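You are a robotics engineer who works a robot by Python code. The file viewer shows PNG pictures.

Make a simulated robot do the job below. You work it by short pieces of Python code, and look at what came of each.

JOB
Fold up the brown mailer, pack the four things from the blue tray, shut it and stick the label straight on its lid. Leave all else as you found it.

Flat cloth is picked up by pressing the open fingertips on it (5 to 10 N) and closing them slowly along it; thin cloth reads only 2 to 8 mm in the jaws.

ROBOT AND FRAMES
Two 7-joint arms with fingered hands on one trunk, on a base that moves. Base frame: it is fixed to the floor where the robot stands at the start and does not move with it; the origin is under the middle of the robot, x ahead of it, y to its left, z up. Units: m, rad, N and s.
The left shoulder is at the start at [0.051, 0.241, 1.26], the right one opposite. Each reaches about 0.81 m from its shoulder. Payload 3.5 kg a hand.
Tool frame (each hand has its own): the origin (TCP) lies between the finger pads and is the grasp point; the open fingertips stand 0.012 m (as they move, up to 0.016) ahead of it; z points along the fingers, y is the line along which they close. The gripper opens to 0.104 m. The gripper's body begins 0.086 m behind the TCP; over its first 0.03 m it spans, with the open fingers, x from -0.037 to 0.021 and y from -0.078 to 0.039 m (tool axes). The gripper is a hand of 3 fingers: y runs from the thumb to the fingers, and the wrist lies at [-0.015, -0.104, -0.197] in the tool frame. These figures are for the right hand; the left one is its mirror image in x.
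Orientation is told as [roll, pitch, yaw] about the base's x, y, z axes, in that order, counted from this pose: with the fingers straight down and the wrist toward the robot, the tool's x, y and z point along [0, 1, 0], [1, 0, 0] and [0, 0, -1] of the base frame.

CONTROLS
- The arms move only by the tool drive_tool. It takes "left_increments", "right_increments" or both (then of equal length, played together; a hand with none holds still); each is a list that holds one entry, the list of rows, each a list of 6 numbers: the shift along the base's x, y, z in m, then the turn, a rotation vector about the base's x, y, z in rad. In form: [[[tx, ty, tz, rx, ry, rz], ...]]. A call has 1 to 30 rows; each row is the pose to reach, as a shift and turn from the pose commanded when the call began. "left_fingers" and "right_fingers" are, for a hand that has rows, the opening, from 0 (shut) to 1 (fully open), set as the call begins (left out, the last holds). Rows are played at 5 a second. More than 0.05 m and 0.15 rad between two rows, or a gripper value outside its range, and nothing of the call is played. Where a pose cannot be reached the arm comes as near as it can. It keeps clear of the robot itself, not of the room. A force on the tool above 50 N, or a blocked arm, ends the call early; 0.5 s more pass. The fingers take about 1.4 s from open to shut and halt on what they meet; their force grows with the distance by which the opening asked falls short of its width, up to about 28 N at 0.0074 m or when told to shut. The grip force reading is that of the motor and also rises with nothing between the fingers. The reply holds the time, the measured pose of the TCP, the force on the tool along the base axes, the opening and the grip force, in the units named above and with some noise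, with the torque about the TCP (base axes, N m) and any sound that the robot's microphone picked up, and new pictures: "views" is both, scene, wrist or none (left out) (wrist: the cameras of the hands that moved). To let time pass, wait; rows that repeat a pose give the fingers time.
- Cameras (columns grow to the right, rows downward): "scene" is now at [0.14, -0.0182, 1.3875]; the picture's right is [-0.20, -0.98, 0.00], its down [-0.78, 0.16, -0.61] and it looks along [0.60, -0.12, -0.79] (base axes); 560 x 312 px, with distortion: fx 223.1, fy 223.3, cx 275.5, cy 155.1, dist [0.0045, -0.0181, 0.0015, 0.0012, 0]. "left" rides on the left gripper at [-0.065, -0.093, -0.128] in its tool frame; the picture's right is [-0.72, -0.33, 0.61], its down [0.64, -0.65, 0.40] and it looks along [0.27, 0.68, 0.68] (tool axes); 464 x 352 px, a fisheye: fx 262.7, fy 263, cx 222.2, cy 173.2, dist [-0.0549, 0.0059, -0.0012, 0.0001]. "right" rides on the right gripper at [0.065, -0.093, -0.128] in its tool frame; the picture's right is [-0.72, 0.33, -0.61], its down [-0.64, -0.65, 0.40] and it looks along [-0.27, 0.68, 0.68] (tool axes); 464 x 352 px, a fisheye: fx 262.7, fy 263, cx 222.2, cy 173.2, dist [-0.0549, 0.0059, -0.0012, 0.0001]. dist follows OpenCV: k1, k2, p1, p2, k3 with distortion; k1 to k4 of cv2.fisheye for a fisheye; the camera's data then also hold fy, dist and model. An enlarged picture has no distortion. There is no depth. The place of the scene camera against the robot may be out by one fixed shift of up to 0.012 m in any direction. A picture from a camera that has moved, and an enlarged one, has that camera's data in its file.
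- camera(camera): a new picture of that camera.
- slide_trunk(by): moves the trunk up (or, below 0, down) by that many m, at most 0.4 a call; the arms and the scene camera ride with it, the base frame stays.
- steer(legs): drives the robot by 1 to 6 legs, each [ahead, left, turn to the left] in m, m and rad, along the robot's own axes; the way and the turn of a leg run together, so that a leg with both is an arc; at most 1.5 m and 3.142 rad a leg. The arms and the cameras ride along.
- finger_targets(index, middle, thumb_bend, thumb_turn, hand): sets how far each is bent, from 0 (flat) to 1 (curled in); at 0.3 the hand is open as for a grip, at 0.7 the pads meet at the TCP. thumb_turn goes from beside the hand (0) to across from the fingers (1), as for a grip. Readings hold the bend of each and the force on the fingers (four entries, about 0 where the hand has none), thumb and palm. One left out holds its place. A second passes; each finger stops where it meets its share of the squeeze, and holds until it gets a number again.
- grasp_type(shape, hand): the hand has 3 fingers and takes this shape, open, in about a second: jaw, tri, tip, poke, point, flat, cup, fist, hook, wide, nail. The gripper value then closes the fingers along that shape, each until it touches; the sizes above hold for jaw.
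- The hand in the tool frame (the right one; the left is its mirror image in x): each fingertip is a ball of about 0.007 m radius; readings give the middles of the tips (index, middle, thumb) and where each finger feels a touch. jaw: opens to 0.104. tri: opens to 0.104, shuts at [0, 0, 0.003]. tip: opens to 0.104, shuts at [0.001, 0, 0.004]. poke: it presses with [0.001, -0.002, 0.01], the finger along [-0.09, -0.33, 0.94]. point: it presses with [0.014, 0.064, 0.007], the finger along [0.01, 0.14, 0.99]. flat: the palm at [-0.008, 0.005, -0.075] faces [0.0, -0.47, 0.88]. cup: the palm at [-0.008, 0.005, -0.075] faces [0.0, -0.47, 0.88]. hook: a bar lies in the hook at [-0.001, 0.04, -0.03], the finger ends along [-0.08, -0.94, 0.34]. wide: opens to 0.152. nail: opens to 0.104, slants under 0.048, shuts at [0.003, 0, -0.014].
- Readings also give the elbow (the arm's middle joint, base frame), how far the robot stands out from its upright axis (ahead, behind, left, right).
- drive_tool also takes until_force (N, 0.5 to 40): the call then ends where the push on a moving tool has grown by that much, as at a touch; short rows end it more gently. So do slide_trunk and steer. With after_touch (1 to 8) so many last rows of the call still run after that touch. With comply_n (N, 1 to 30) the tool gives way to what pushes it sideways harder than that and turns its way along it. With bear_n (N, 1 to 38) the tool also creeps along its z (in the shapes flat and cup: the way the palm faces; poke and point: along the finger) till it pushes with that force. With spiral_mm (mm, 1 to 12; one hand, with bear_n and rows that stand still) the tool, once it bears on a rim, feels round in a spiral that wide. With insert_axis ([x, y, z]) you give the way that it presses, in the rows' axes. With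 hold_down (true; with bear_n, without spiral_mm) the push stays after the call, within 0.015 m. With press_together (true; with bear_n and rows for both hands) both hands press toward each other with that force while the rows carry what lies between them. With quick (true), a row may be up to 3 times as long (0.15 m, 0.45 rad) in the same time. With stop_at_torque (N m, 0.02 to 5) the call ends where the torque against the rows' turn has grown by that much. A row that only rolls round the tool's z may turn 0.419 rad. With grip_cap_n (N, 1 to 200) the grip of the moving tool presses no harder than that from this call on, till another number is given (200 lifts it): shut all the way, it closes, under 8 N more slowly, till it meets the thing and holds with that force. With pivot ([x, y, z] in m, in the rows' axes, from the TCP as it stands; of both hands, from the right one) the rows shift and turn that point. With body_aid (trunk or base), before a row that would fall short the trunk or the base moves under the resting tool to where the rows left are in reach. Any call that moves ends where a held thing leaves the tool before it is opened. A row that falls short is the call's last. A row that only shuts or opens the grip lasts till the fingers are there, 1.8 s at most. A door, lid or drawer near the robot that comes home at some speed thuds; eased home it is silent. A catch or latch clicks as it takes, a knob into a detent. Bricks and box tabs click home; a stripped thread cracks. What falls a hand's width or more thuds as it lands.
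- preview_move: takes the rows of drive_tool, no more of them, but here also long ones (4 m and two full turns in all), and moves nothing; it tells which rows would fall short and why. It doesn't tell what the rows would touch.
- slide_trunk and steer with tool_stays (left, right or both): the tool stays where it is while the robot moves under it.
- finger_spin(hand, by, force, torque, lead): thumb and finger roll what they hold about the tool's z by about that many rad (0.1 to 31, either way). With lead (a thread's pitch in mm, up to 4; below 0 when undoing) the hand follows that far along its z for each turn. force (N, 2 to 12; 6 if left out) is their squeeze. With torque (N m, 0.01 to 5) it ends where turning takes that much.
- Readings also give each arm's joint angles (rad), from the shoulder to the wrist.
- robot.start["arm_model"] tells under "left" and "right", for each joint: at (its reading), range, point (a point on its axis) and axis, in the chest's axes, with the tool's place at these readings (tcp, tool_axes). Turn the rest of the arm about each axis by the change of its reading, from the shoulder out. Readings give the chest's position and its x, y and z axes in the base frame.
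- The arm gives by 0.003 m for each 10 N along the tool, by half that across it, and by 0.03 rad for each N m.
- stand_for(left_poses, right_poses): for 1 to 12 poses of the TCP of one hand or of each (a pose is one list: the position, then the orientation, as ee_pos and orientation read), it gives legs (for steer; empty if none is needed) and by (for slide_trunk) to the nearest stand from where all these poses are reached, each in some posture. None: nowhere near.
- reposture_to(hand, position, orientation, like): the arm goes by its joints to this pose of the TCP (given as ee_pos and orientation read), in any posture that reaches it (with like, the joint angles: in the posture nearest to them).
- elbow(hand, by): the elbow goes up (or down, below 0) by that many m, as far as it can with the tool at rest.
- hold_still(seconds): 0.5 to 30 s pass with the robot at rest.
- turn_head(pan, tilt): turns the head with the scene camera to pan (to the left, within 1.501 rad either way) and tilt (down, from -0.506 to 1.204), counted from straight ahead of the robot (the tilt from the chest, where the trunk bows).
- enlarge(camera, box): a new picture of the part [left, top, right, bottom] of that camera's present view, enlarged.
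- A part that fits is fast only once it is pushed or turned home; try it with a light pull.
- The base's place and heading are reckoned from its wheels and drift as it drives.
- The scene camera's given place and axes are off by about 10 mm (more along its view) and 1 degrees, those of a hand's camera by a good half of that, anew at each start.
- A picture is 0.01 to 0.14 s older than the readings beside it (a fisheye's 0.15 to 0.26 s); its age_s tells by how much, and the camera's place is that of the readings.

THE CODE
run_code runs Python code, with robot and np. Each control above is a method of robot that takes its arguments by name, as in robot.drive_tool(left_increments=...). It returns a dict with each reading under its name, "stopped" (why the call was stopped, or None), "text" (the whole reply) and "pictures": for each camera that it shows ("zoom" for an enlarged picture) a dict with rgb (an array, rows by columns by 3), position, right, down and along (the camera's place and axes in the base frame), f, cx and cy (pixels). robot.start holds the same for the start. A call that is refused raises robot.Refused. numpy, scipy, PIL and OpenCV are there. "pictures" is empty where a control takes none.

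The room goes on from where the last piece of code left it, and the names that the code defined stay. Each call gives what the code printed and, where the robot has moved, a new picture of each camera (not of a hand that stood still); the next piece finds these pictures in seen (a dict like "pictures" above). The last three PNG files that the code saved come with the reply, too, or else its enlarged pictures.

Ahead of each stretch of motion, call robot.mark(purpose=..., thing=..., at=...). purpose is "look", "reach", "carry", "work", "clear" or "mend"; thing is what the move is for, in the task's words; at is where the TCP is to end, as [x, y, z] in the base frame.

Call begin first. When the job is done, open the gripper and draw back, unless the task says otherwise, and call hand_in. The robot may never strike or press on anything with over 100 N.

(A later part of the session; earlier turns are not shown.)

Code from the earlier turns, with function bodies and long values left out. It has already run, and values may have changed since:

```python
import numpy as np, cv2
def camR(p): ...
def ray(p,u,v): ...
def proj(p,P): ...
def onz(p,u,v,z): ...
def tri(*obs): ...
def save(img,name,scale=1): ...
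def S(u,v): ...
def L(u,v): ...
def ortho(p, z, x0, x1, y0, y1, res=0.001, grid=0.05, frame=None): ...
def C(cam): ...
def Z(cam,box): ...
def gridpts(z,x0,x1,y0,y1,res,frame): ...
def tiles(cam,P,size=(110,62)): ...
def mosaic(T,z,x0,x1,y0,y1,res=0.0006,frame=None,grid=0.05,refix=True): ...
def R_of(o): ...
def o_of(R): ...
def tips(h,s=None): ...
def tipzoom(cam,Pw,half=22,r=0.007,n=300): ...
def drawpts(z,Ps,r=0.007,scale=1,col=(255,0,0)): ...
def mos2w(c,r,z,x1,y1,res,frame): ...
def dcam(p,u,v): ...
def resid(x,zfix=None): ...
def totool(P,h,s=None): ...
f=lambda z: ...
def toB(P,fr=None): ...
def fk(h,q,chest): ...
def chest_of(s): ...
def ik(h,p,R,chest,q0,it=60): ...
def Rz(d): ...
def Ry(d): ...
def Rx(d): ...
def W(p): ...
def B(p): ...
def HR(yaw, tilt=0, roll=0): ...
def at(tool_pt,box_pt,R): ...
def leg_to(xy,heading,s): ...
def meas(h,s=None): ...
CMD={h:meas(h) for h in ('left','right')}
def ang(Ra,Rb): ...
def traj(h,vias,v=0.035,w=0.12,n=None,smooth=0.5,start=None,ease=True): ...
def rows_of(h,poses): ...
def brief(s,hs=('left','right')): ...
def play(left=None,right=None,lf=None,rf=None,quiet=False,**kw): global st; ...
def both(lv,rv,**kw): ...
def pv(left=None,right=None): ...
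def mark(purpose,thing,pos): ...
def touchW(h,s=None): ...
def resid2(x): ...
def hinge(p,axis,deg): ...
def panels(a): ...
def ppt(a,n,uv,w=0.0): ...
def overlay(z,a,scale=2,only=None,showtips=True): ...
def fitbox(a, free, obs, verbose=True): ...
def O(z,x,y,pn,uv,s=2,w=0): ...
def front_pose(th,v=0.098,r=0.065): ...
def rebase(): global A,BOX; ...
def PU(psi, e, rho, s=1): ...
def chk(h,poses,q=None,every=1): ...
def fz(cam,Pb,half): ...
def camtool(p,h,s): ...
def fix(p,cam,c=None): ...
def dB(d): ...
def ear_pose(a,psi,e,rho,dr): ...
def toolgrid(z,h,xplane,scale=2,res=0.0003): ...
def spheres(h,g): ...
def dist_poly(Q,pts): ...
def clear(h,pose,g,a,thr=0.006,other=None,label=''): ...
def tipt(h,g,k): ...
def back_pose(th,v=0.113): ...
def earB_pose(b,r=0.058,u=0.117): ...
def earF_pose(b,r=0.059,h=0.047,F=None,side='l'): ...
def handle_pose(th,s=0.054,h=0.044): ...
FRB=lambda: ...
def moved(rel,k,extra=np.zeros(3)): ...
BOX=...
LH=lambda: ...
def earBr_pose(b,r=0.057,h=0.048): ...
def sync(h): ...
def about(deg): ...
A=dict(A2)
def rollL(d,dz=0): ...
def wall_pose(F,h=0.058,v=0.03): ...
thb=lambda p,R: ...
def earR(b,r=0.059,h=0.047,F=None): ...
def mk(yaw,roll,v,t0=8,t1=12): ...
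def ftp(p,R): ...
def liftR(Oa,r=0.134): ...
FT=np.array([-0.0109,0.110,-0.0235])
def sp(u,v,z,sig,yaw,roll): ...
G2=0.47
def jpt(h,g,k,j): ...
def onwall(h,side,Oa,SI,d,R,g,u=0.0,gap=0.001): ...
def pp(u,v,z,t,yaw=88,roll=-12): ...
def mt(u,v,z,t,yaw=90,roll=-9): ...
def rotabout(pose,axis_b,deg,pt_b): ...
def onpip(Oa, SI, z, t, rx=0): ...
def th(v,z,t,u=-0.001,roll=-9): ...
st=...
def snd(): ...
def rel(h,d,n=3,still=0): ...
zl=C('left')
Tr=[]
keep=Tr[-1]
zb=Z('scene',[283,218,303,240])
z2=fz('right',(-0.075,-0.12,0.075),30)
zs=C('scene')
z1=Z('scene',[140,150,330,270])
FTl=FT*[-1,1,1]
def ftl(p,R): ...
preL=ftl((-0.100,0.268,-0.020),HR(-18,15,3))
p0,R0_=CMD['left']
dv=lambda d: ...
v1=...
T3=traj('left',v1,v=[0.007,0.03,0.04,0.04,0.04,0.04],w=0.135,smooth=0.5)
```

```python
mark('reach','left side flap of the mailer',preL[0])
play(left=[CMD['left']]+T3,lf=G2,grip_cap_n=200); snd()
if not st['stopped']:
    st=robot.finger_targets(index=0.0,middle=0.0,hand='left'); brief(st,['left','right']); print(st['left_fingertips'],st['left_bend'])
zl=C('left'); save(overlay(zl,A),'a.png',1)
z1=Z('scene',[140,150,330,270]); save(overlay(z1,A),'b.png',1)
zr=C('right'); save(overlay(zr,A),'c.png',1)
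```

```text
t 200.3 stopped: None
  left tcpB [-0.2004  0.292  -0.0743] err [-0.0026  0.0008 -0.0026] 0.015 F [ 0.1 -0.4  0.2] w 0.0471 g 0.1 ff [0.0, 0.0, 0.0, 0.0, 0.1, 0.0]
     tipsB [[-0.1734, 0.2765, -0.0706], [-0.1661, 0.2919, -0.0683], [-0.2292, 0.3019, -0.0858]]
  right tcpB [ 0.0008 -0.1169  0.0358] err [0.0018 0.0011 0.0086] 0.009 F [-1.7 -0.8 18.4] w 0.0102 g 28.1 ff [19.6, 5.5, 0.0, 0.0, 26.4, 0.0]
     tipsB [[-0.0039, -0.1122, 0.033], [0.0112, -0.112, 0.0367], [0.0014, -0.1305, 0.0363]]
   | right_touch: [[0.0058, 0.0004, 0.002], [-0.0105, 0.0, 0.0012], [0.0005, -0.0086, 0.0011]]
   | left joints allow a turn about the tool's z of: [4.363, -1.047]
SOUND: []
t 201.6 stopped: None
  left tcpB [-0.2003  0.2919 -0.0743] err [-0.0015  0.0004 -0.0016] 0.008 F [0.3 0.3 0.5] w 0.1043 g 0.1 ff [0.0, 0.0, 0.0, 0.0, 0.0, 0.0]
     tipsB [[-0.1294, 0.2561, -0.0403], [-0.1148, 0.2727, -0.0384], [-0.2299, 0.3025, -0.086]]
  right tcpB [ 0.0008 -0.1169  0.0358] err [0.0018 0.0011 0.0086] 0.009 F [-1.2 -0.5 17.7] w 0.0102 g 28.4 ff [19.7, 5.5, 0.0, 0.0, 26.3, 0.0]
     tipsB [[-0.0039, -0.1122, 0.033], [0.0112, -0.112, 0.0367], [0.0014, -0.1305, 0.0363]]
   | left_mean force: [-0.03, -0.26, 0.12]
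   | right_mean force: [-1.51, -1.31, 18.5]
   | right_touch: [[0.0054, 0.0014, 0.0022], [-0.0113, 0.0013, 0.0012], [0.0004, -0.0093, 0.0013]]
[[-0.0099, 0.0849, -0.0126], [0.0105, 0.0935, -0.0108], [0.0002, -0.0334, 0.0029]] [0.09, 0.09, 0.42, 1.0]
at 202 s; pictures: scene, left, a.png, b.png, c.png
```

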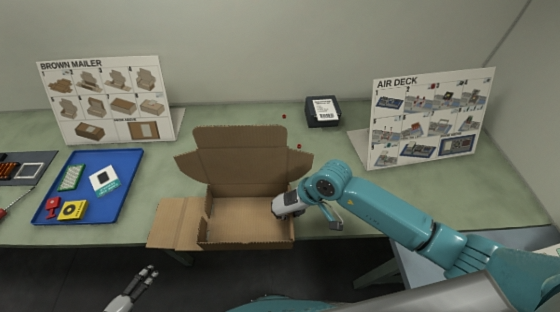

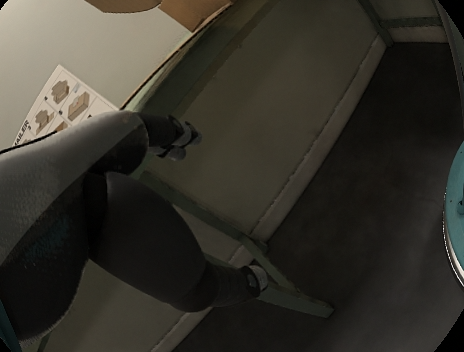

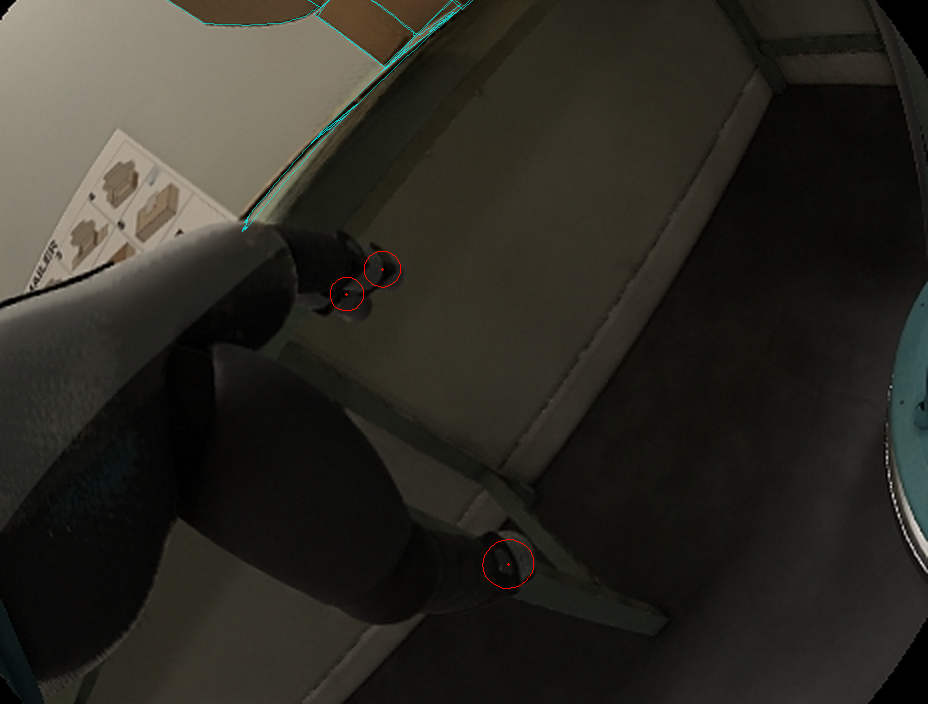

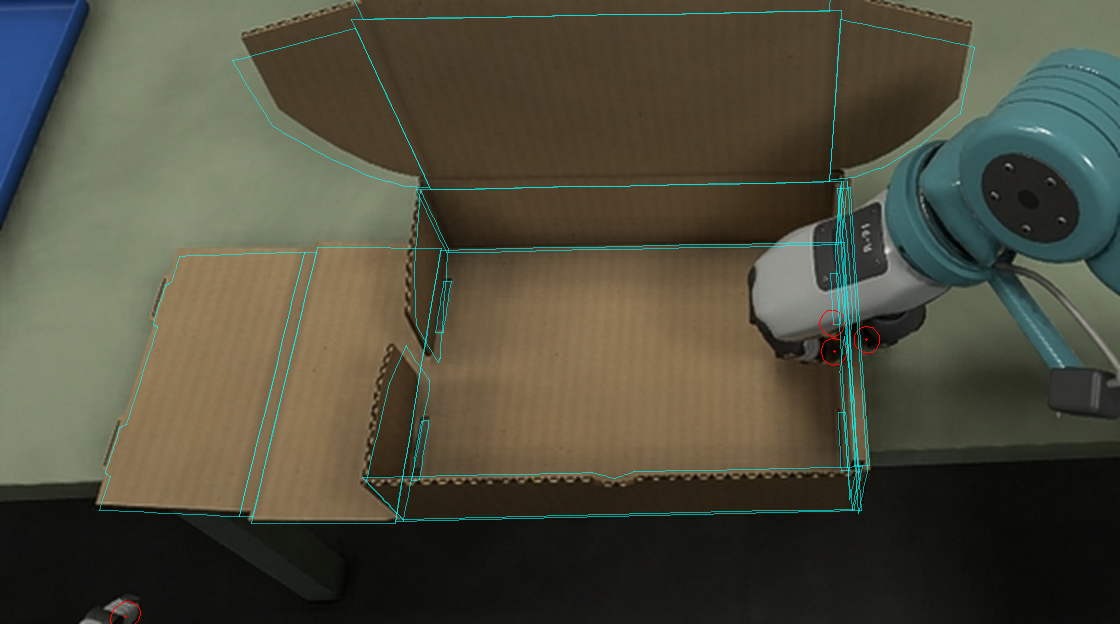

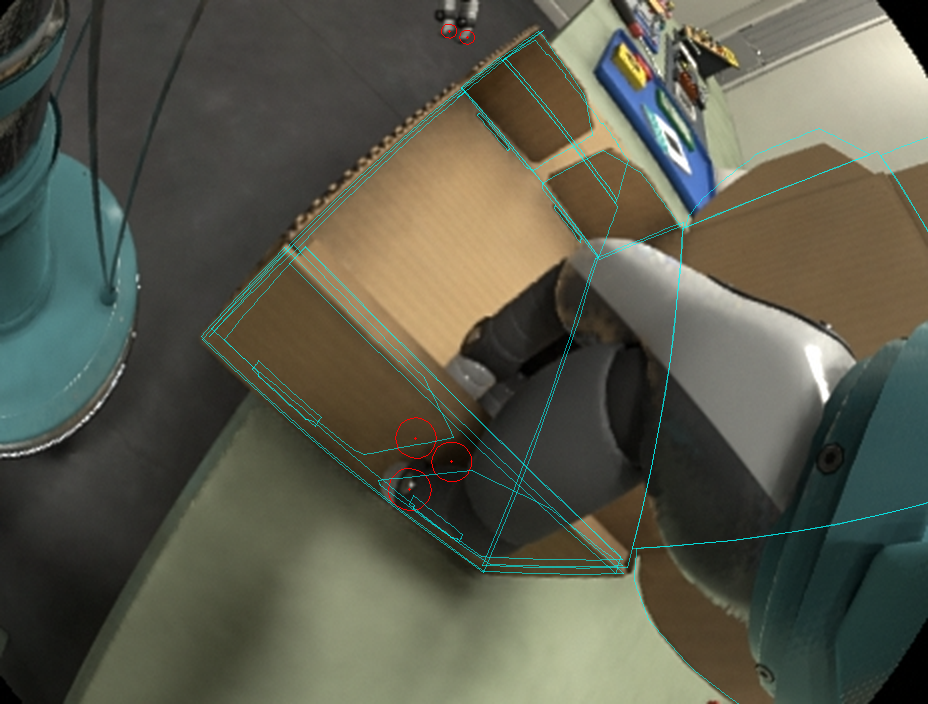

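```python
obs=[O(z1,391,346,'eFl',(-.1365,.1947),w=-.001),O(zr,593,128,'eFl',(-.1365,.1947)),O(z1,408,313,'eBl',(.1365,.1947),w=-.001),O(zr,609,148,'eBl',(.1365,.1947)),O(z1,364,482,'F',(-.154,.1205)),O(z1,862,470,'F',(-.154,-.1205)),
O(z1,419,180,'B',(.155,.1205)),O(z1,242,38,'Wl',(.2788,.178)),O(z1,972,24,'Wr',(.2788,-.178)),O(z1,96,503,'Il',(-.073,.278)),O(z1,180,250,'Il',(.073,.278)),O(z1,318,243,'Ol',(.080,.1985)),O(z1,251,519,'Ol',(-.080,.1985)),O(z1,397,519,'base',(-.079,.124)),O(zr,205,335,'Or',(-.080,-.124),w=-.002)]
A3=fitbox(A,['rz','du','dv','F','B','L','eFl','eBl','Ol'],obs); A=dict(A3); rebase()
print(ppt(A,'Wl',(.2217,.178)),ppt(A,'Wl',(.170,.142)),ppt(A,'eFl',(-.085,.1947)),ppt(A,'eBl',(.085,.1947)))
print('table edge',B(onz(z1,95/2,483/2,0.799)).round(4))
FIl=np.array([-0.0117,0.096,-0.0239])
def liftL(Oa,r=0.136):
    yaw=np.interp(Oa,[0,20,45,70,90],[18,32,58,80,88]); u=np.interp(Oa,[0,20,45,75],[-0.064,-0.059,-0.038,0.006])
    R=HR(-yaw,15,np.interp(Oa,[0,20,60,90],[4,14,14,9])); a={**A,'Ol':Oa}
    return ftl(ppt(a,'Il',(u,0.124+r),-0.0112),R),a
for o in (3,10,20,30,45,55,70):
    ps,a=liftL(o); T=panels(a)['Il'][0]; loc=lambda P:((B(ps[0]+ps[1]@P)-T[:3,3])@T[:3,:3]).round(4)
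    print(o,loc(FTl),loc(FIl),'tip',B(ps[0]+ps[1]@FTl).round(3),'thumb',B(ps[0]+ps[1]@np.array([0,-.033,.003])).round(3),'pip',B(ps[0]+ps[1]@jpt('left',G2,'m',1)).round(3))
T4=traj('left',[ftl((-0.066,0.259,-0.017),HR(-18,15,3))]+[liftL(o)[0] for o in (5,12,20,30,45,55,68)],v=[0.022,0.012]+[0.024]*6,w=0.125,smooth=0.35)
r=pv(left=T4); print(len(T4))
```

```text
{'rz': -0.1583, 'du': 0.0007, 'dv': -0.0002, 'F': 88.0483, 'B': 86.0941, 'L': -1.6453, 'eFl': 87.0842, 'eBl': 91.9615, 'Ol': 6.0599} res mm [0.1 2.3 1.5 2.6 1.1 0.7 1.4 0.6 0.5 0.7 0.9 0.3 0.4 0.7 3. ]
[0.0893 0.178  0.141 ] [0.0843 0.142  0.0896] [-0.0051  0.123   0.0072] [0.0055 0.1167 0.0097]
table edge [-0.0568  0.292  -0.003 ]
3 [-0.0632  0.26   -0.0112] [-0.0837  0.2436 -0.0157] tip [-0.063  0.26  -0.004] thumb [-0.188  0.301 -0.067] pip [-0.119  0.284 -0.011]
10 [-0.0615  0.26   -0.0112] [-0.0831  0.245  -0.0154] tip [-0.061  0.26   0.013] thumb [-0.181  0.314 -0.051] pip [-0.115  0.288  0.006]
20 [-0.059   0.26   -0.0112] [-0.0818  0.247  -0.0156] tip [-0.059  0.255  0.036] thumb [-0.168  0.329 -0.027] pip [-0.108  0.29   0.03 ]
30 [-0.0506  0.26   -0.0112] [-0.0749  0.2501 -0.0154] tip [-0.051  0.247  0.058] thumb [-0.144  0.339 -0.005] pip [-0.093  0.29   0.052]
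45 [-0.038   0.26   -0.0112] [-0.0632  0.2542 -0.0175] tip [-0.038  0.227  0.088] thumb [-0.104  0.341  0.024] pip [-0.067  0.28   0.082]
55 [-0.0233  0.26   -0.0112] [-0.0481  0.2554 -0.0196] tip [-0.023  0.21   0.104] thumb [-0.071  0.333  0.041] pip [-0.044  0.267  0.098]
70 [-0.0013  0.26   -0.0112] [-0.0248  0.2558 -0.0231] tip [-0.001  0.18   0.123] thumb [-0.021  0.31   0.06 ] pip [-0.008  0.24   0.117]
PREVIEW 14 rows: every row is in reach
left fingertips at the last pose, as now bent (base frame): [[0.514, 0.136, 0.901], [0.537, 0.137, 0.907], [0.484, 0.243, 0.857]]
14
at 202 s; pictures: scene
```

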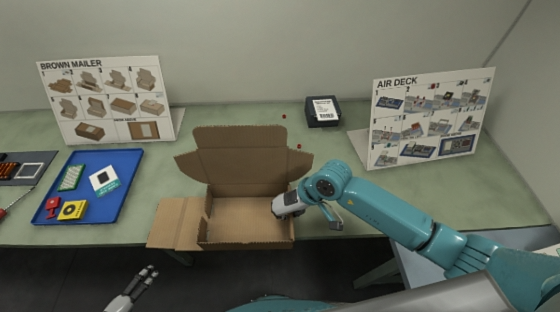

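```python
T4=traj('left',[ftl((-0.082,0.264,-0.008),HR(-18,15,3)),ftl((-0.069,0.260,-0.003),HR(-19,15,4))]+[liftL(o)[0] for o in (9,14,20,30,45,55,68)],v=[0.022,0.010,0.012]+[0.024]*6,w=0.125,smooth=0.3)
r=pv(left=T4); print(len(T4))
for ps in T4[:6]: print(B(ps[0]+ps[1]@FTl).round(4))
if 'every row' in r['text']:
    mark('work','left side flap of the mailer',T4[-1][0])
    play(left=T4)
    a={**A,'Ol':64,'Sl':5}
    zl=C('left'); save(overlay(zl,a),'a.png',1)
    z1=Z('scene',[140,150,330,270]); save(overlay(z1,a),'b.png',1)
```

```text
PREVIEW 14 rows: every row is in reach
left fingertips at the last pose, as now bent (base frame): [[0.514, 0.136, 0.901], [0.537, 0.137, 0.907], [0.484, 0.243, 0.857]]
14
[-0.0938  0.2663 -0.0152]
[-0.0792  0.2631 -0.007 ]
[-0.0705  0.2609 -0.0033]
[-0.0655  0.2599  0.0032]
[-0.0615  0.2602  0.0119]
[-0.0595  0.2565  0.0294]
t 205.8 stopped: None
  left tcpB [-0.0261  0.2835  0.0679] err [-0.002   0.0012 -0.0009] 0.006 F [ 0.3  0.7 -0.4] w 0.1177 g 0.9 ff [0.1, 1.0, 0.0, 0.0, 0.1, 0.1]
     tipsB [[-0.0292, 0.1931, 0.1132], [0.0015, 0.19, 0.115], [-0.0289, 0.3131, 0.0578]]
  right tcpB [ 0.0004 -0.1169  0.0355] err [0.0017 0.0009 0.0083] 0.010 F [-2.3 -2.2 17.5] w 0.0103 g 28.0 ff [19.5, 4.7, 0.0, 0.0, 26.2, 0.0]
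     tipsB [[-0.0042, -0.1126, 0.0323], [0.0108, -0.1119, 0.0364], [-0.0004, -0.1318, 0.0361]]
   | left_touch: [-, [0.0151, 0.1137, -0.0193], -]
   | right_touch: [[0.005, 0.0001, 0.0021], [-0.0112, 0.0005, -0.0002], [-0.0009, -0.0101, 0.0013]]
   | left joints allow a turn about the tool's z of: [3.665, -4.189]
at 206 s; pictures: scene, left, a.png, b.png
```

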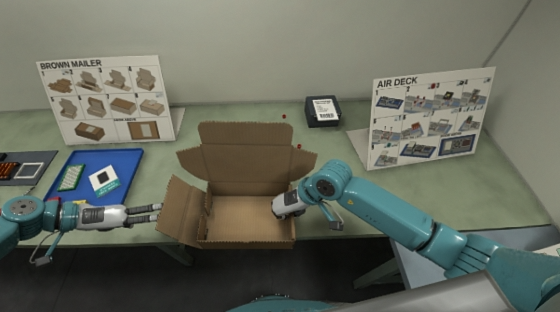

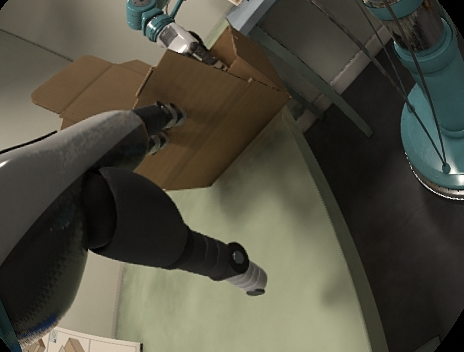

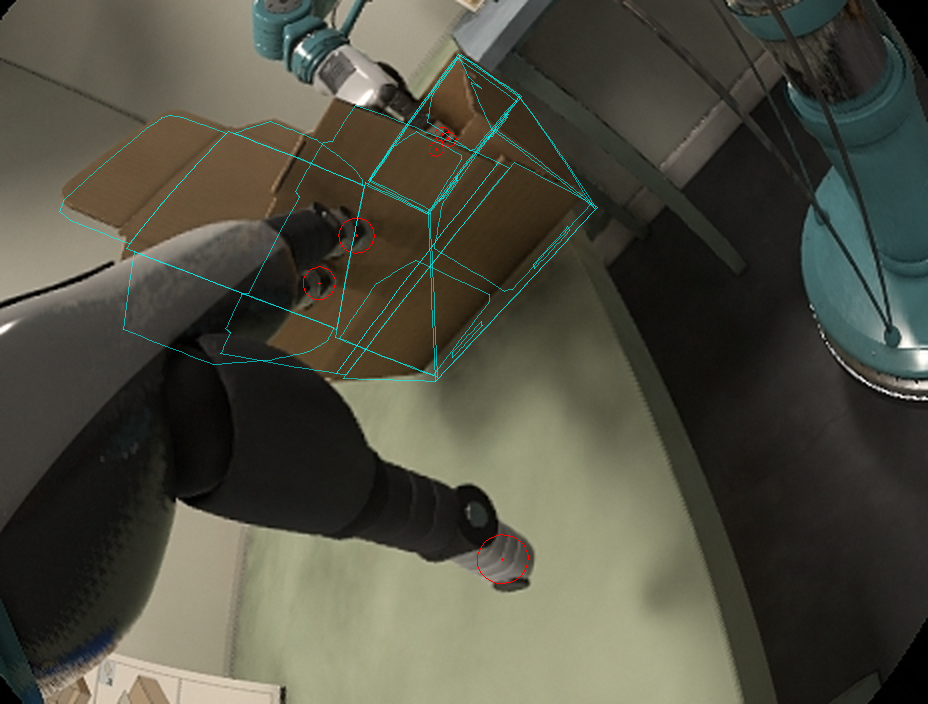

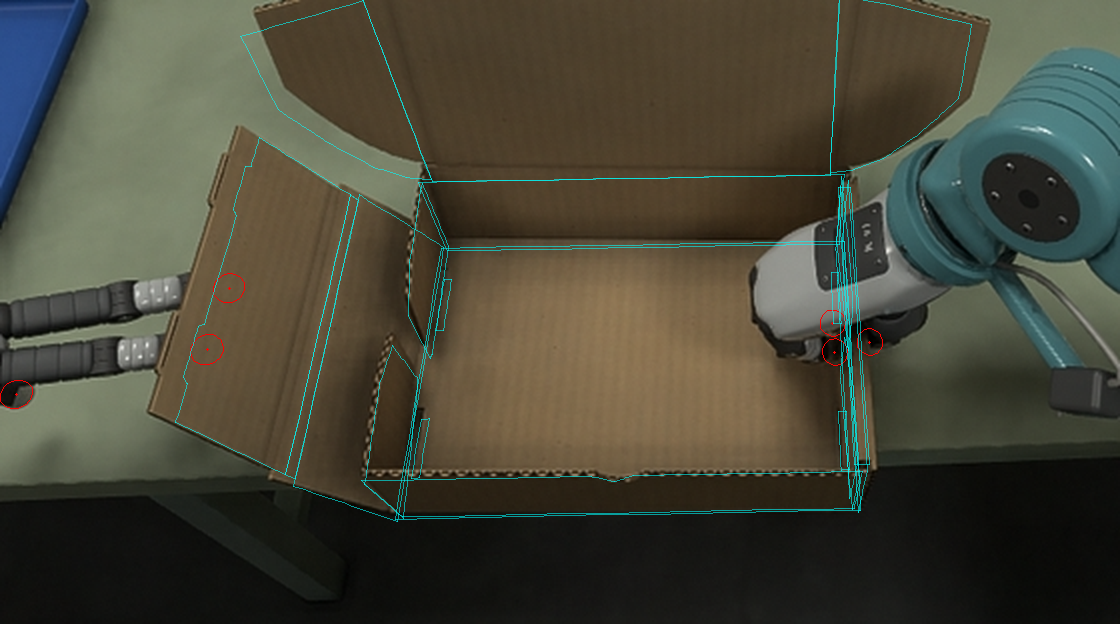

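```python
PIPl=jpt('left',G2,'m',1); MTl=jpt('left',G2,'m',3)
def ppl(u,v,z,t,yaw=-90,roll=9): R=HR(yaw,t,roll); return (at(PIPl,(u,v,z),R),R)
def onpipL(Oa,SI,z,t):
    a={**A,'Ol':Oa,'Sl':SI*.6,'Il':SI*.4}
    T,pts=panels(a)['Il']; nm,Pt,rd=spheres('left',G2); m=np.array([n[0] in 'im' for n in nm])
    for v in np.arange(0.30,0,-0.0003):
        ps=ppl(0.008,v,z,t); Q=B(ps[0]+Pt[m]@ps[1].T); d=dist_poly((Q-T[:3,3])@T[:3,:3],pts)-rd[m]
        if d.min()<0.0005: break
    i=np.argmin(d); print((Oa,SI),'v',round(v,4),nm[m][i],'d',round(((Q[i]-T[:3,3])@T[:3,:3])[1]-0.2055,3),'tip',B(ps[0]+ps[1]@MTl).round(3),'edge',ppt(a,'Il',(0,.278)).round(3))
    return ps
print(B(CMD['left'][0]+CMD['left'][1]@PIPl))
v8=[ppl(0.0,0.222,0.118,13,-84,11),onpipL(60,4,0.126,11),onpipL(70,6,0.142,8),onpipL(81,8,0.155,6)]
v8b=[onpipL(90,12,0.162,7),onpipL(90,25,0.165,11)]
Ta=traj('left',v8,v=[0.016,0.008,0.02,0.02],w=0.12,smooth=0.3,ease=False); r=pv(left=Ta); print(len(Ta))
if 'every row' in r['text']:
    mark('work','left side flap of the mailer',v8b[-1][0])
    play(left=Ta,lf=G2)
    a={**A,'Ol':81,'Sl':8}
    zl=C('left'); save(overlay(zl,a),'a.png',1)
    z1=Z('scene',[140,150,330,270]); save(overlay(z1,a),'b.png',1)
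```

```text
[-0.014   0.2444  0.1146]
(60, 4) v 0.2034 m_mid d 0.068 tip [0.012 0.215 0.087] edge [0.    0.195 0.135]
(70, 6) v 0.1785 m_mid d 0.071 tip [0.012 0.192 0.103] edge [0.    0.168 0.146]
(81, 8) v 0.147 m_mid d 0.076 tip [0.012 0.162 0.117] edge [0.    0.136 0.152]
(90, 12) v 0.1158 m_mid d 0.069 tip [0.012 0.13  0.124] edge [0.    0.107 0.151]
(90, 25) v 0.1017 m_dist d 0.061 tip [0.012 0.113 0.126] edge [0.    0.09  0.145]
PREVIEW 8 rows: every row is in reach
left fingertips at the last pose, as now bent (base frame): [[0.549, 0.039, 0.95], [0.58, 0.038, 0.949], [0.536, 0.165, 0.911]]
8
t 208.3 stopped: None
  left tcpB [-0.0003  0.1927  0.1154] err [-0.0014 -0.0005 -0.0004] 0.010 F [-0.4  1.  -0.2] w 0.0502 g 0.1 ff [0.1, 1.0, 0.0, 0.1, 0.0, 0.0]
     tipsB [[-0.0062, 0.1612, 0.1131], [0.0103, 0.16, 0.1165], [0.0006, 0.2256, 0.1089]]
  right tcpB [ 0.0004 -0.1159  0.0356] err [0.0017 0.0018 0.0084] 0.010 F [-0.1 -0.4 16.5] w 0.0103 g 28.3 ff [19.7, 5.4, 0.0, 0.0, 25.1, 0.0]
     tipsB [[-0.0042, -0.1117, 0.0324], [0.0108, -0.111, 0.0365], [0.0003, -0.1308, 0.0357]]
   | left_touch: [-, [0.0095, 0.0597, -0.0307], -]
   | right_touch: [[0.0048, 0.0009, 0.0018], [-0.0115, -0.0001, 0.0005], [-0.0004, -0.0085, 0.0005]]
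   | left joints allow a turn about the tool's z of: [4.014, -0.873]
at 208 s; pictures: scene, left, a.png, b.png
```

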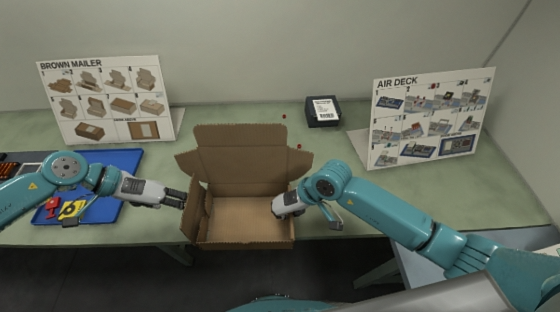

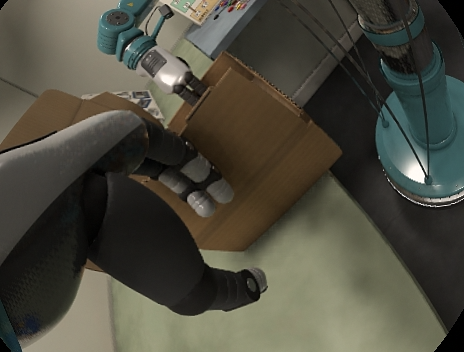

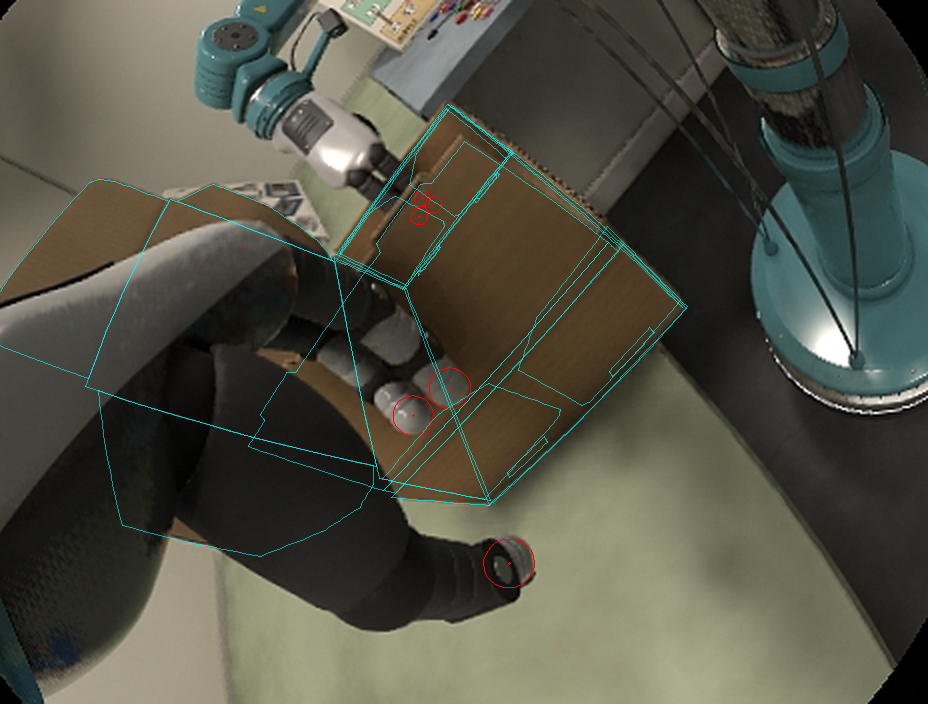

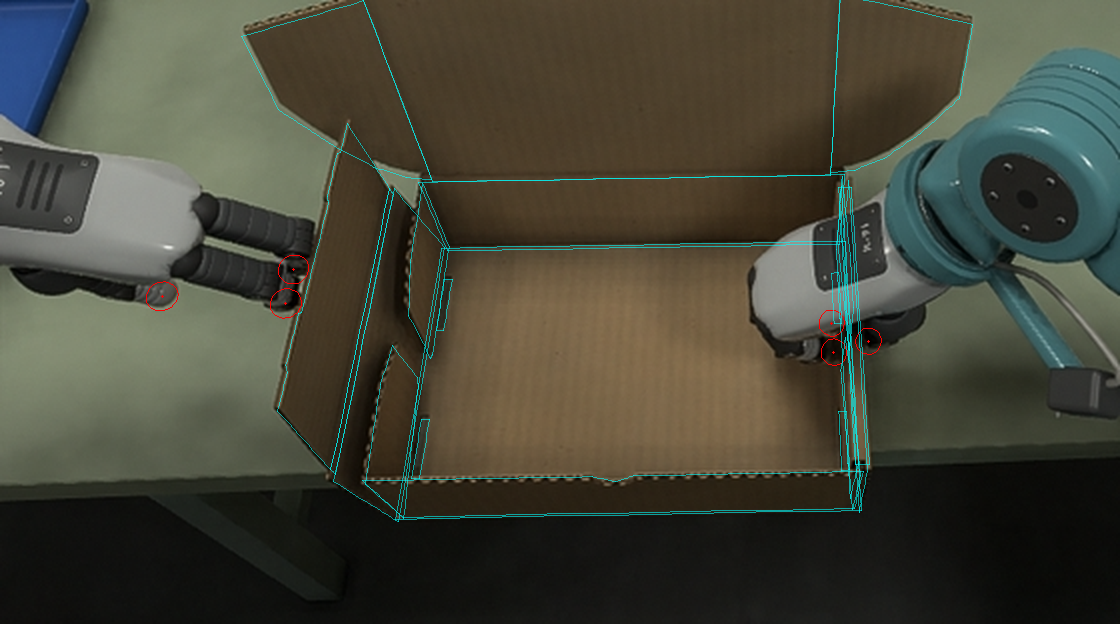

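```python
v9=[]
for Oa,SI,d,t in [(90,38,0.053,17),(90,56,0.050,24),(90,74,0.046,26),(90,90,0.041,23)]:
    ps,a=onwall('left','l',Oa,SI,d,HR(-90,t,9),G2,u=0.0); v9.append(ps); print(B(ps[0]+ps[1]@MTl).round(3),B(ps[0]+ps[1]@jpt('left',G2,'t',3)).round(3))
TTl=np.array(st['left_fingertips'][2])
def thl(v,z,t,u=0.0,roll=9): R=HR(-90,t,roll); return (at(TTl,(u,v,z),R),R)
T9=traj('left',v8b+v9,v=0.016,w=0.1,smooth=0.4); print(len(T9)); r=pv(left=T9)
mark('work','inner wall of the left side of the mailer',T9[-1][0])
play(left=T9)
a={**A,'Ol':90,'Sl':75,'Il':15}
zl=C('left'); save(overlay(zl,a),'a.png',1)
z1=Z('scene',[170,150,360,270]); save(overlay(z1,a),'b.png',1)
```

```text
[0.008 0.096 0.128] [0.    0.157 0.11 ]
[0.008 0.084 0.116] [0.001 0.142 0.09 ]
[0.008 0.077 0.102] [0.002 0.135 0.074]
[0.008 0.077 0.089] [0.001 0.135 0.064]
9
PREVIEW 9 rows: every row is in reach
left fingertips at the last pose, as now bent (base frame): [[0.562, 0.019, 0.888], [0.578, 0.023, 0.891], [0.557, 0.079, 0.865]]
t 210.5 stopped: None
  left tcpB [-0.0023  0.1081  0.0789] err [-0.0011  0.0009  0.    ] 0.009 F [-0.7  1.3  2.3] w 0.0509 g 0.0 ff [2.1, 0.1, 0.1, 0.1, 0.1, 0.0]
     tipsB [[-0.0089, 0.0755, 0.0877], [0.0069, 0.0768, 0.0894], [0.0, 0.1377, 0.0632]]
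  right tcpB [ 0.0004 -0.1159  0.0355] err [0.0017 0.0018 0.0083] 0.010 F [-1.3  0.4 16.6] w 0.0103 g 27.9 ff [19.6, 5.4, 0.0, 0.0, 25.1, 0.0]
     tipsB [[-0.0042, -0.1117, 0.0323], [0.0108, -0.111, 0.0364], [0.0003, -0.1308, 0.0356]]
   | left_touch: [[-0.0104, 0.0361, 0.0122], -, -]
   | right_touch: [[0.0046, 0.0009, 0.0016], [-0.0107, 0.0005, 0.0001], [-0.0002, -0.0092, 0.0006]]
   | left joints allow a turn about the tool's z of: [3.84, -0.873]
at 210 s; pictures: scene, left, a.png, b.png
```

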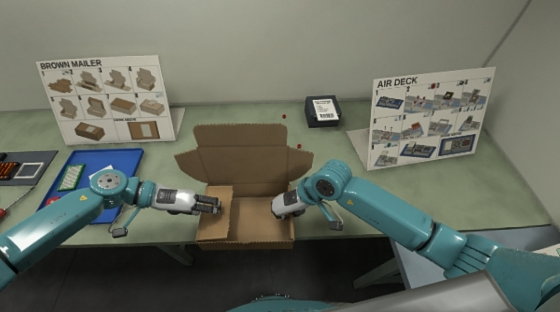

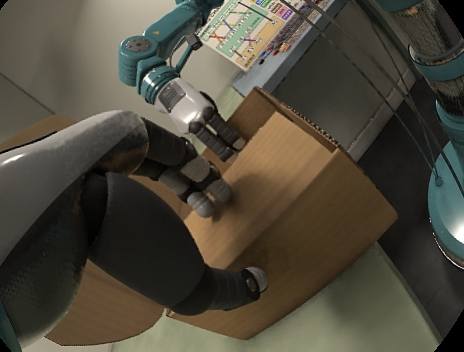

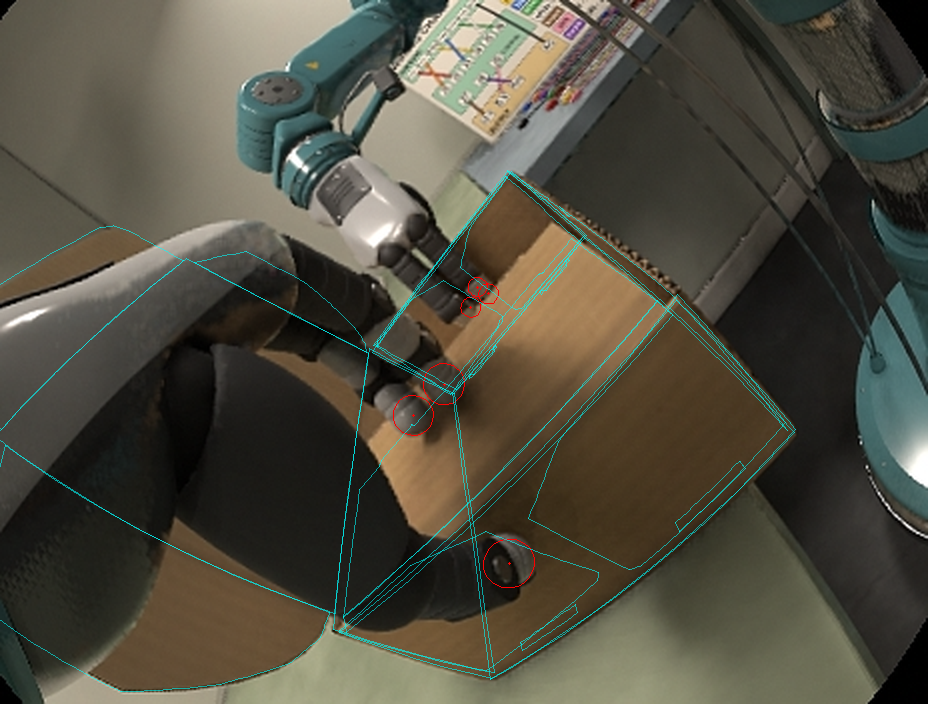

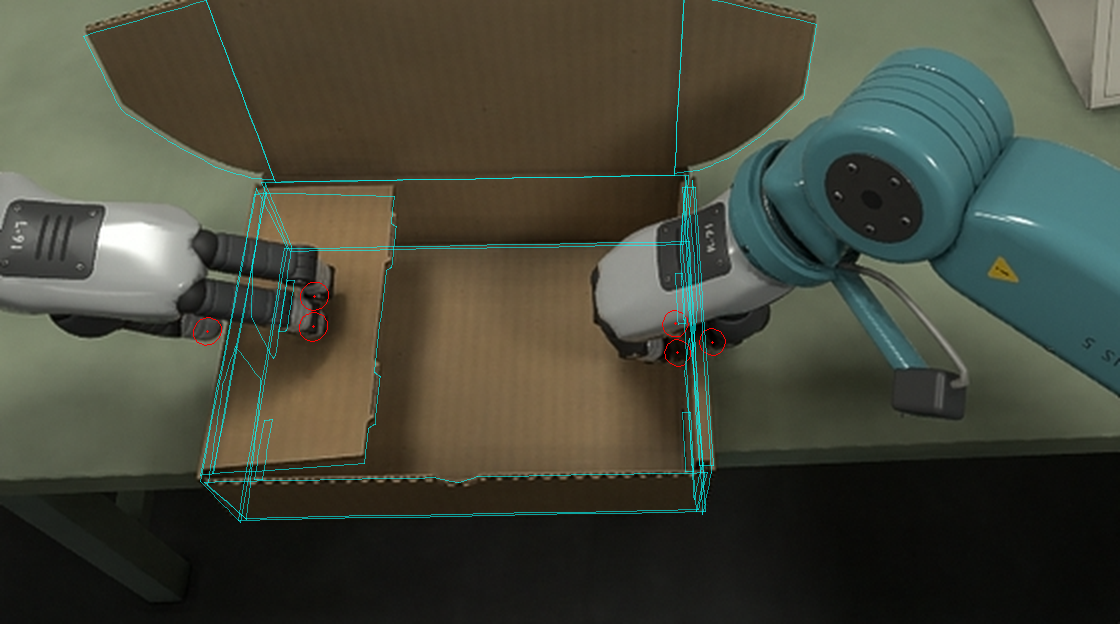

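```python
TTl=np.array(st['left_fingertips'][2])
Tb=traj('left',[thl(0.1325,0.061,19),thl(0.132,0.053,9),thl(0.132,0.045,1),thl(0.132,0.037,-4)],v=0.007,w=0.075,smooth=0.4); print(len(Tb),B(Tb[-1][0]+Tb[-1][1]@MTl))
play(left=Tb); snd()
if np.linalg.norm(st['left_contact_force'])<10 and not st['stopped'] and max(st['left_finger forces'][:2])>0.5:
    tgt=(W((0.0,0.117,0.037)),HR(-90,-1,6))
    Tc=traj('left',[tgt],n=4,ease=False)
    play(left=Tc+[tgt]*3,lf=0.0,grip_cap_n=7.5); snd()
print(st['left_fingertips'],st['left_bend'])
a={**A,'Ol':90,'Sl':90,'Il':90}
zl=C('left'); save(overlay(zl,a),'a.png',1)
z1=Z('scene',[170,150,360,270]); save(overlay(z1,a),'b.png',1)
```

```text
8 [0.0117 0.0675 0.0331]
t 212.4 stopped: None
  left tcpB [0.001  0.0987 0.0373] err [ 0.001   0.0002 -0.0002] 0.005 F [-0.4 -0.6  2.3] w 0.0498 g 0.2 ff [1.9, 0.1, 0.0, 0.0, 0.0, 0.1]
     tipsB [[-0.0035, 0.0678, 0.0303], [0.0126, 0.0667, 0.0326], [0.0009, 0.1322, 0.0368]]
  right tcpB [ 0.0005 -0.116   0.0354] err [0.0018 0.0018 0.0082] 0.009 F [-1.2  0.6 16.7] w 0.0103 g 28.7 ff [19.7, 5.5, 0.1, 0.0, 25.0, 0.0]
     tipsB [[-0.0041, -0.1117, 0.0322], [0.0109, -0.111, 0.0363], [0.0004, -0.1309, 0.0355]]
   | left_touch: [[-0.0066, 0.0269, 0.0087], -, -]
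   | right_touch: [[0.0048, 0.0008, 0.0014], [-0.0107, 0.0006, -0.0002], [-0.0001, -0.0093, 0.0014]]
   | left joints allow a turn about the tool's z of: [4.363, -0.873]
SOUND: []
t 214.3 stopped: None
  left tcpB [0.0009 0.1166 0.037 ] err [ 0.0009 -0.0004 -0.    ] 0.002 F [ 0.4 -0.6  1.4] w 0.0352 g 0.0 ff [0.8, 1.1, 0.0, 0.0, 0.3, 0.1]
     tipsB [[-0.006, 0.0806, 0.0321], [0.0124, 0.0825, 0.0335], [0.0018, 0.1318, 0.0341]]
  right tcpB [ 0.0005 -0.116   0.0354] err [0.0018 0.0018 0.0082] 0.008 F [-0.7  0.5 18.1] w 0.0103 g 28.3 ff [19.7, 5.3, 0.0, 0.1, 24.7, 0.0]
     tipsB [[-0.0041, -0.1117, 0.0322], [0.0109, -0.111, 0.0363], [0.0004, -0.1309, 0.0355]]
   | left_mean force: [0.53, -2.15, 0.23]
   | left_touch: [[-0.0074, 0.0317, 0.0074], [0.0108, 0.0301, 0.0073], [0.0004, -0.0072, 0.0027]]
   | right_mean force: [-0.95, 0.3, 16.49]
   | right_touch: [[0.005, 0.0006, 0.0025], [-0.0112, -0.0001, 0.0005], [-0.0002, -0.0099, 0.0008]]
   | left joints allow a turn about the tool's z of: [4.363, -1.047]
SOUND: []
[[-0.0074, 0.0361, 0.0036], [0.0111, 0.0342, 0.0042], [0.0006, -0.0151, 0.0032]] [0.48, 0.49, 0.66, 1.0]
at 214 s; pictures: scene, left, a.png, b.png
```

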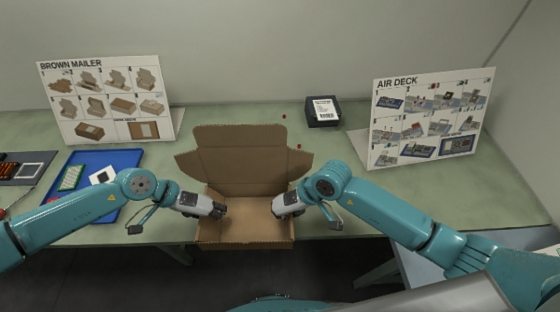

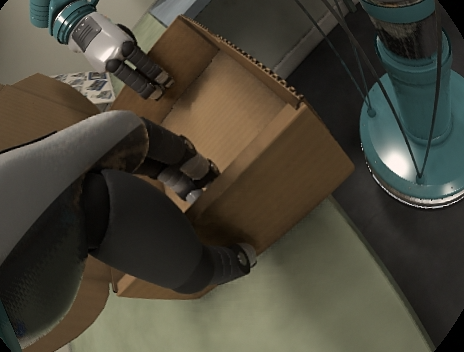

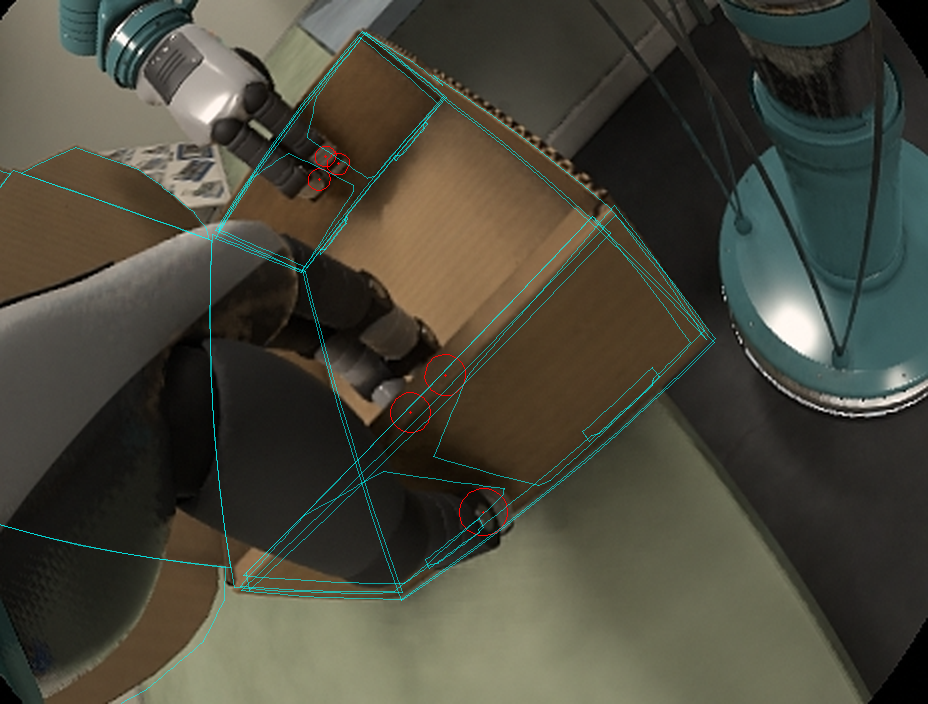

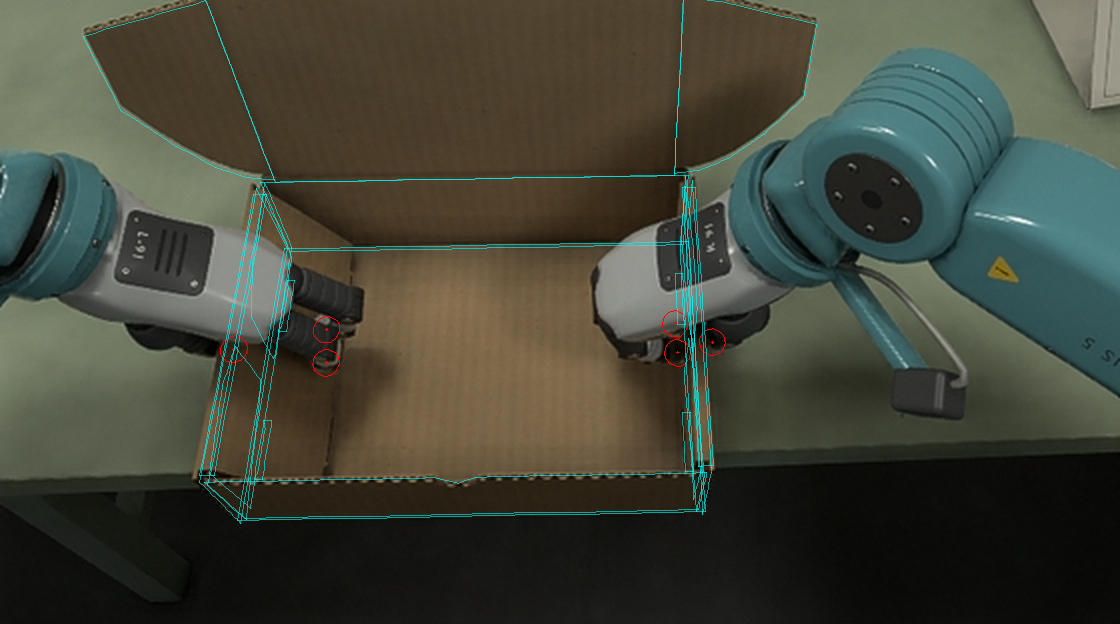

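```python
base_=(CMD['left'][0]+dv((0,0.002,0)),CMD['left'][1])
Tr=[base_,base_]+[rotabout(base_,(1,0,0),-d,(0,0.1245,0.035)) for d in (2,5,8,11,14,16)]
mark('work','inner wall of the left side of the mailer',Tr[-1][0])
play(left=Tr+[Tr[-1]],grip_cap_n=200); snd()
print(st['left_fingertips'],st['left_bend'],st['left_wrist_torque'])
zb=Z('scene',[190,195,230,245]); save(overlay(zb,a),'a.png',1)
```

```text
t 216.5 stopped: None
  left tcpB [-0.0003  0.1265  0.0367] err [-0.0003  0.0068 -0.0017] 0.013 F [-0.5  8.2  0.4] w 0.0175 g 28.4 ff [11.4, 4.7, 0.0, 0.0, 24.7, 0.0]
     tipsB [[-0.0057, 0.1074, 0.0374], [0.0105, 0.1062, 0.0418], [-0.0, 0.1259, 0.037]]
  right tcpB [ 0.0016 -0.1186  0.0339] err [ 0.0029 -0.0009  0.0067] 0.013 F [-1.2 -5.2 18. ] w 0.0099 g 27.6 ff [16.5, 4.8, 0.0, 0.0, 26.2, 0.0]
     tipsB [[-0.0031, -0.1152, 0.0321], [0.0121, -0.1148, 0.0352], [0.0023, -0.1339, 0.0341]]
   | left_touch: [[-0.0054, 0.0157, 0.0018], [0.0107, 0.0158, 0.0007], [0.0, 0.0059, 0.0005]]
   | right_touch: [[0.0042, -0.0004, 0.0017], [-0.011, -0.0014, -0.0005], [0.0002, -0.0103, 0.0004]]
   | left joints allow a turn about the tool's z of: [4.014, -0.698]
SOUND: []
[[-0.0059, 0.0187, 0.0034], [0.0107, 0.021, 0.0012], [0.0003, 0.0007, -0.0001]] [0.62, 0.61, 0.75, 1.0] [0.11, 0.03, -0.01]
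at 217 s; pictures: scene, left, a.png
```

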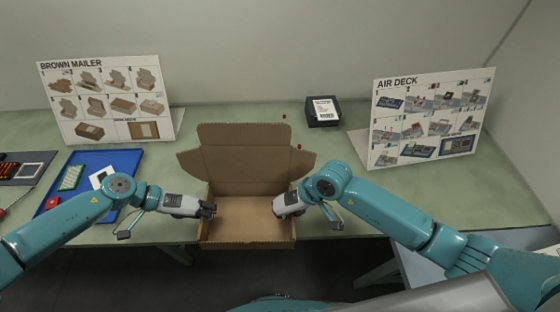

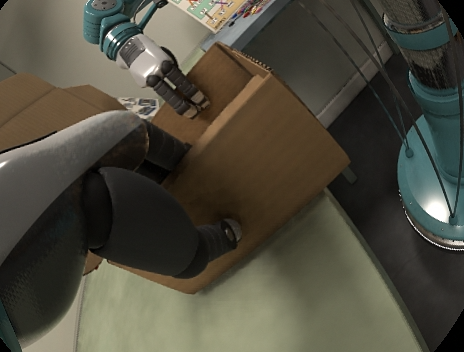

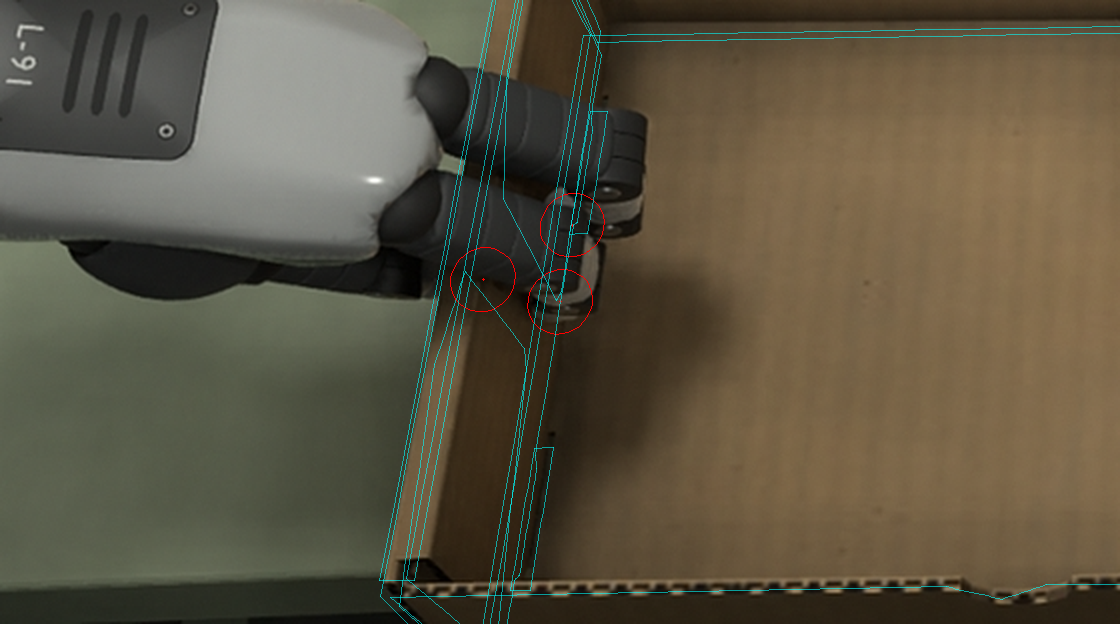

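```python
p,R=CMD['left']; Tr=[]
for k in range(1,9):
    ps=rotabout((p+dv((0,0.008,0))*min(1,k/2),R),(1,0,0),2.6*k,(0,0.120,0.037)); Tr.append((ps[0]+np.array([0,0,-0.0105])*k/8,ps[1]))
keep=Tr[-1]
play(left=Tr+[Tr[-1]]); snd(); CMD['left']=keep if not st['stopped'] else CMD['left']
print(st['left_fingertips'],st['left_bend'],st['left_wrist_torque'])
zb=Z('scene',[190,195,230,245]); save(overlay(zb,a),'a.png',1)
```

```text
t 218.5 stopped: None
  left tcpB [-0.0005  0.1264  0.0334] err [-0.0005 -0.0004  0.0028] 0.008 F [-2.2  2.5  9.5] w 0.0135 g 28.4 ff [13.3, 8.3, 0.0, 0.0, 23.4, 0.0]
     tipsB [[-0.0059, 0.1081, 0.0277], [0.0104, 0.1076, 0.0307], [0.0002, 0.1255, 0.0318]]
  right tcpB [-0.0002 -0.1177  0.0339] err [0.0011 0.     0.0067] 0.012 F [-0.2 -2.5 16.3] w 0.0098 g 27.9 ff [17.1, 5.2, 0.0, 0.1, 24.8, 0.0]
     tipsB [[-0.0049, -0.1143, 0.0321], [0.0102, -0.1139, 0.0352], [-0.0006, -0.1313, 0.0341]]
   | left_touch: [[-0.0059, 0.015, 0.0023], [0.0109, 0.0146, 0.0018], [-0.0002, 0.0052, 0.0011]]
   | right_touch: [[0.0048, -0.0004, 0.0023], [-0.011, 0.0002, -0.0004], [0.0, -0.0103, 0.0008]]
   | left joints allow a turn about the tool's z of: [4.363, -1.047]
SOUND: []
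[[-0.0059, 0.0187, 0.0034], [0.0106, 0.019, 0.0021], [0.0005, 0.001, 0.0016]] [0.62, 0.62, 0.7, 1.0] [-0.15, -0.04, -0.04]
at 219 s; pictures: scene, left, a.png
```

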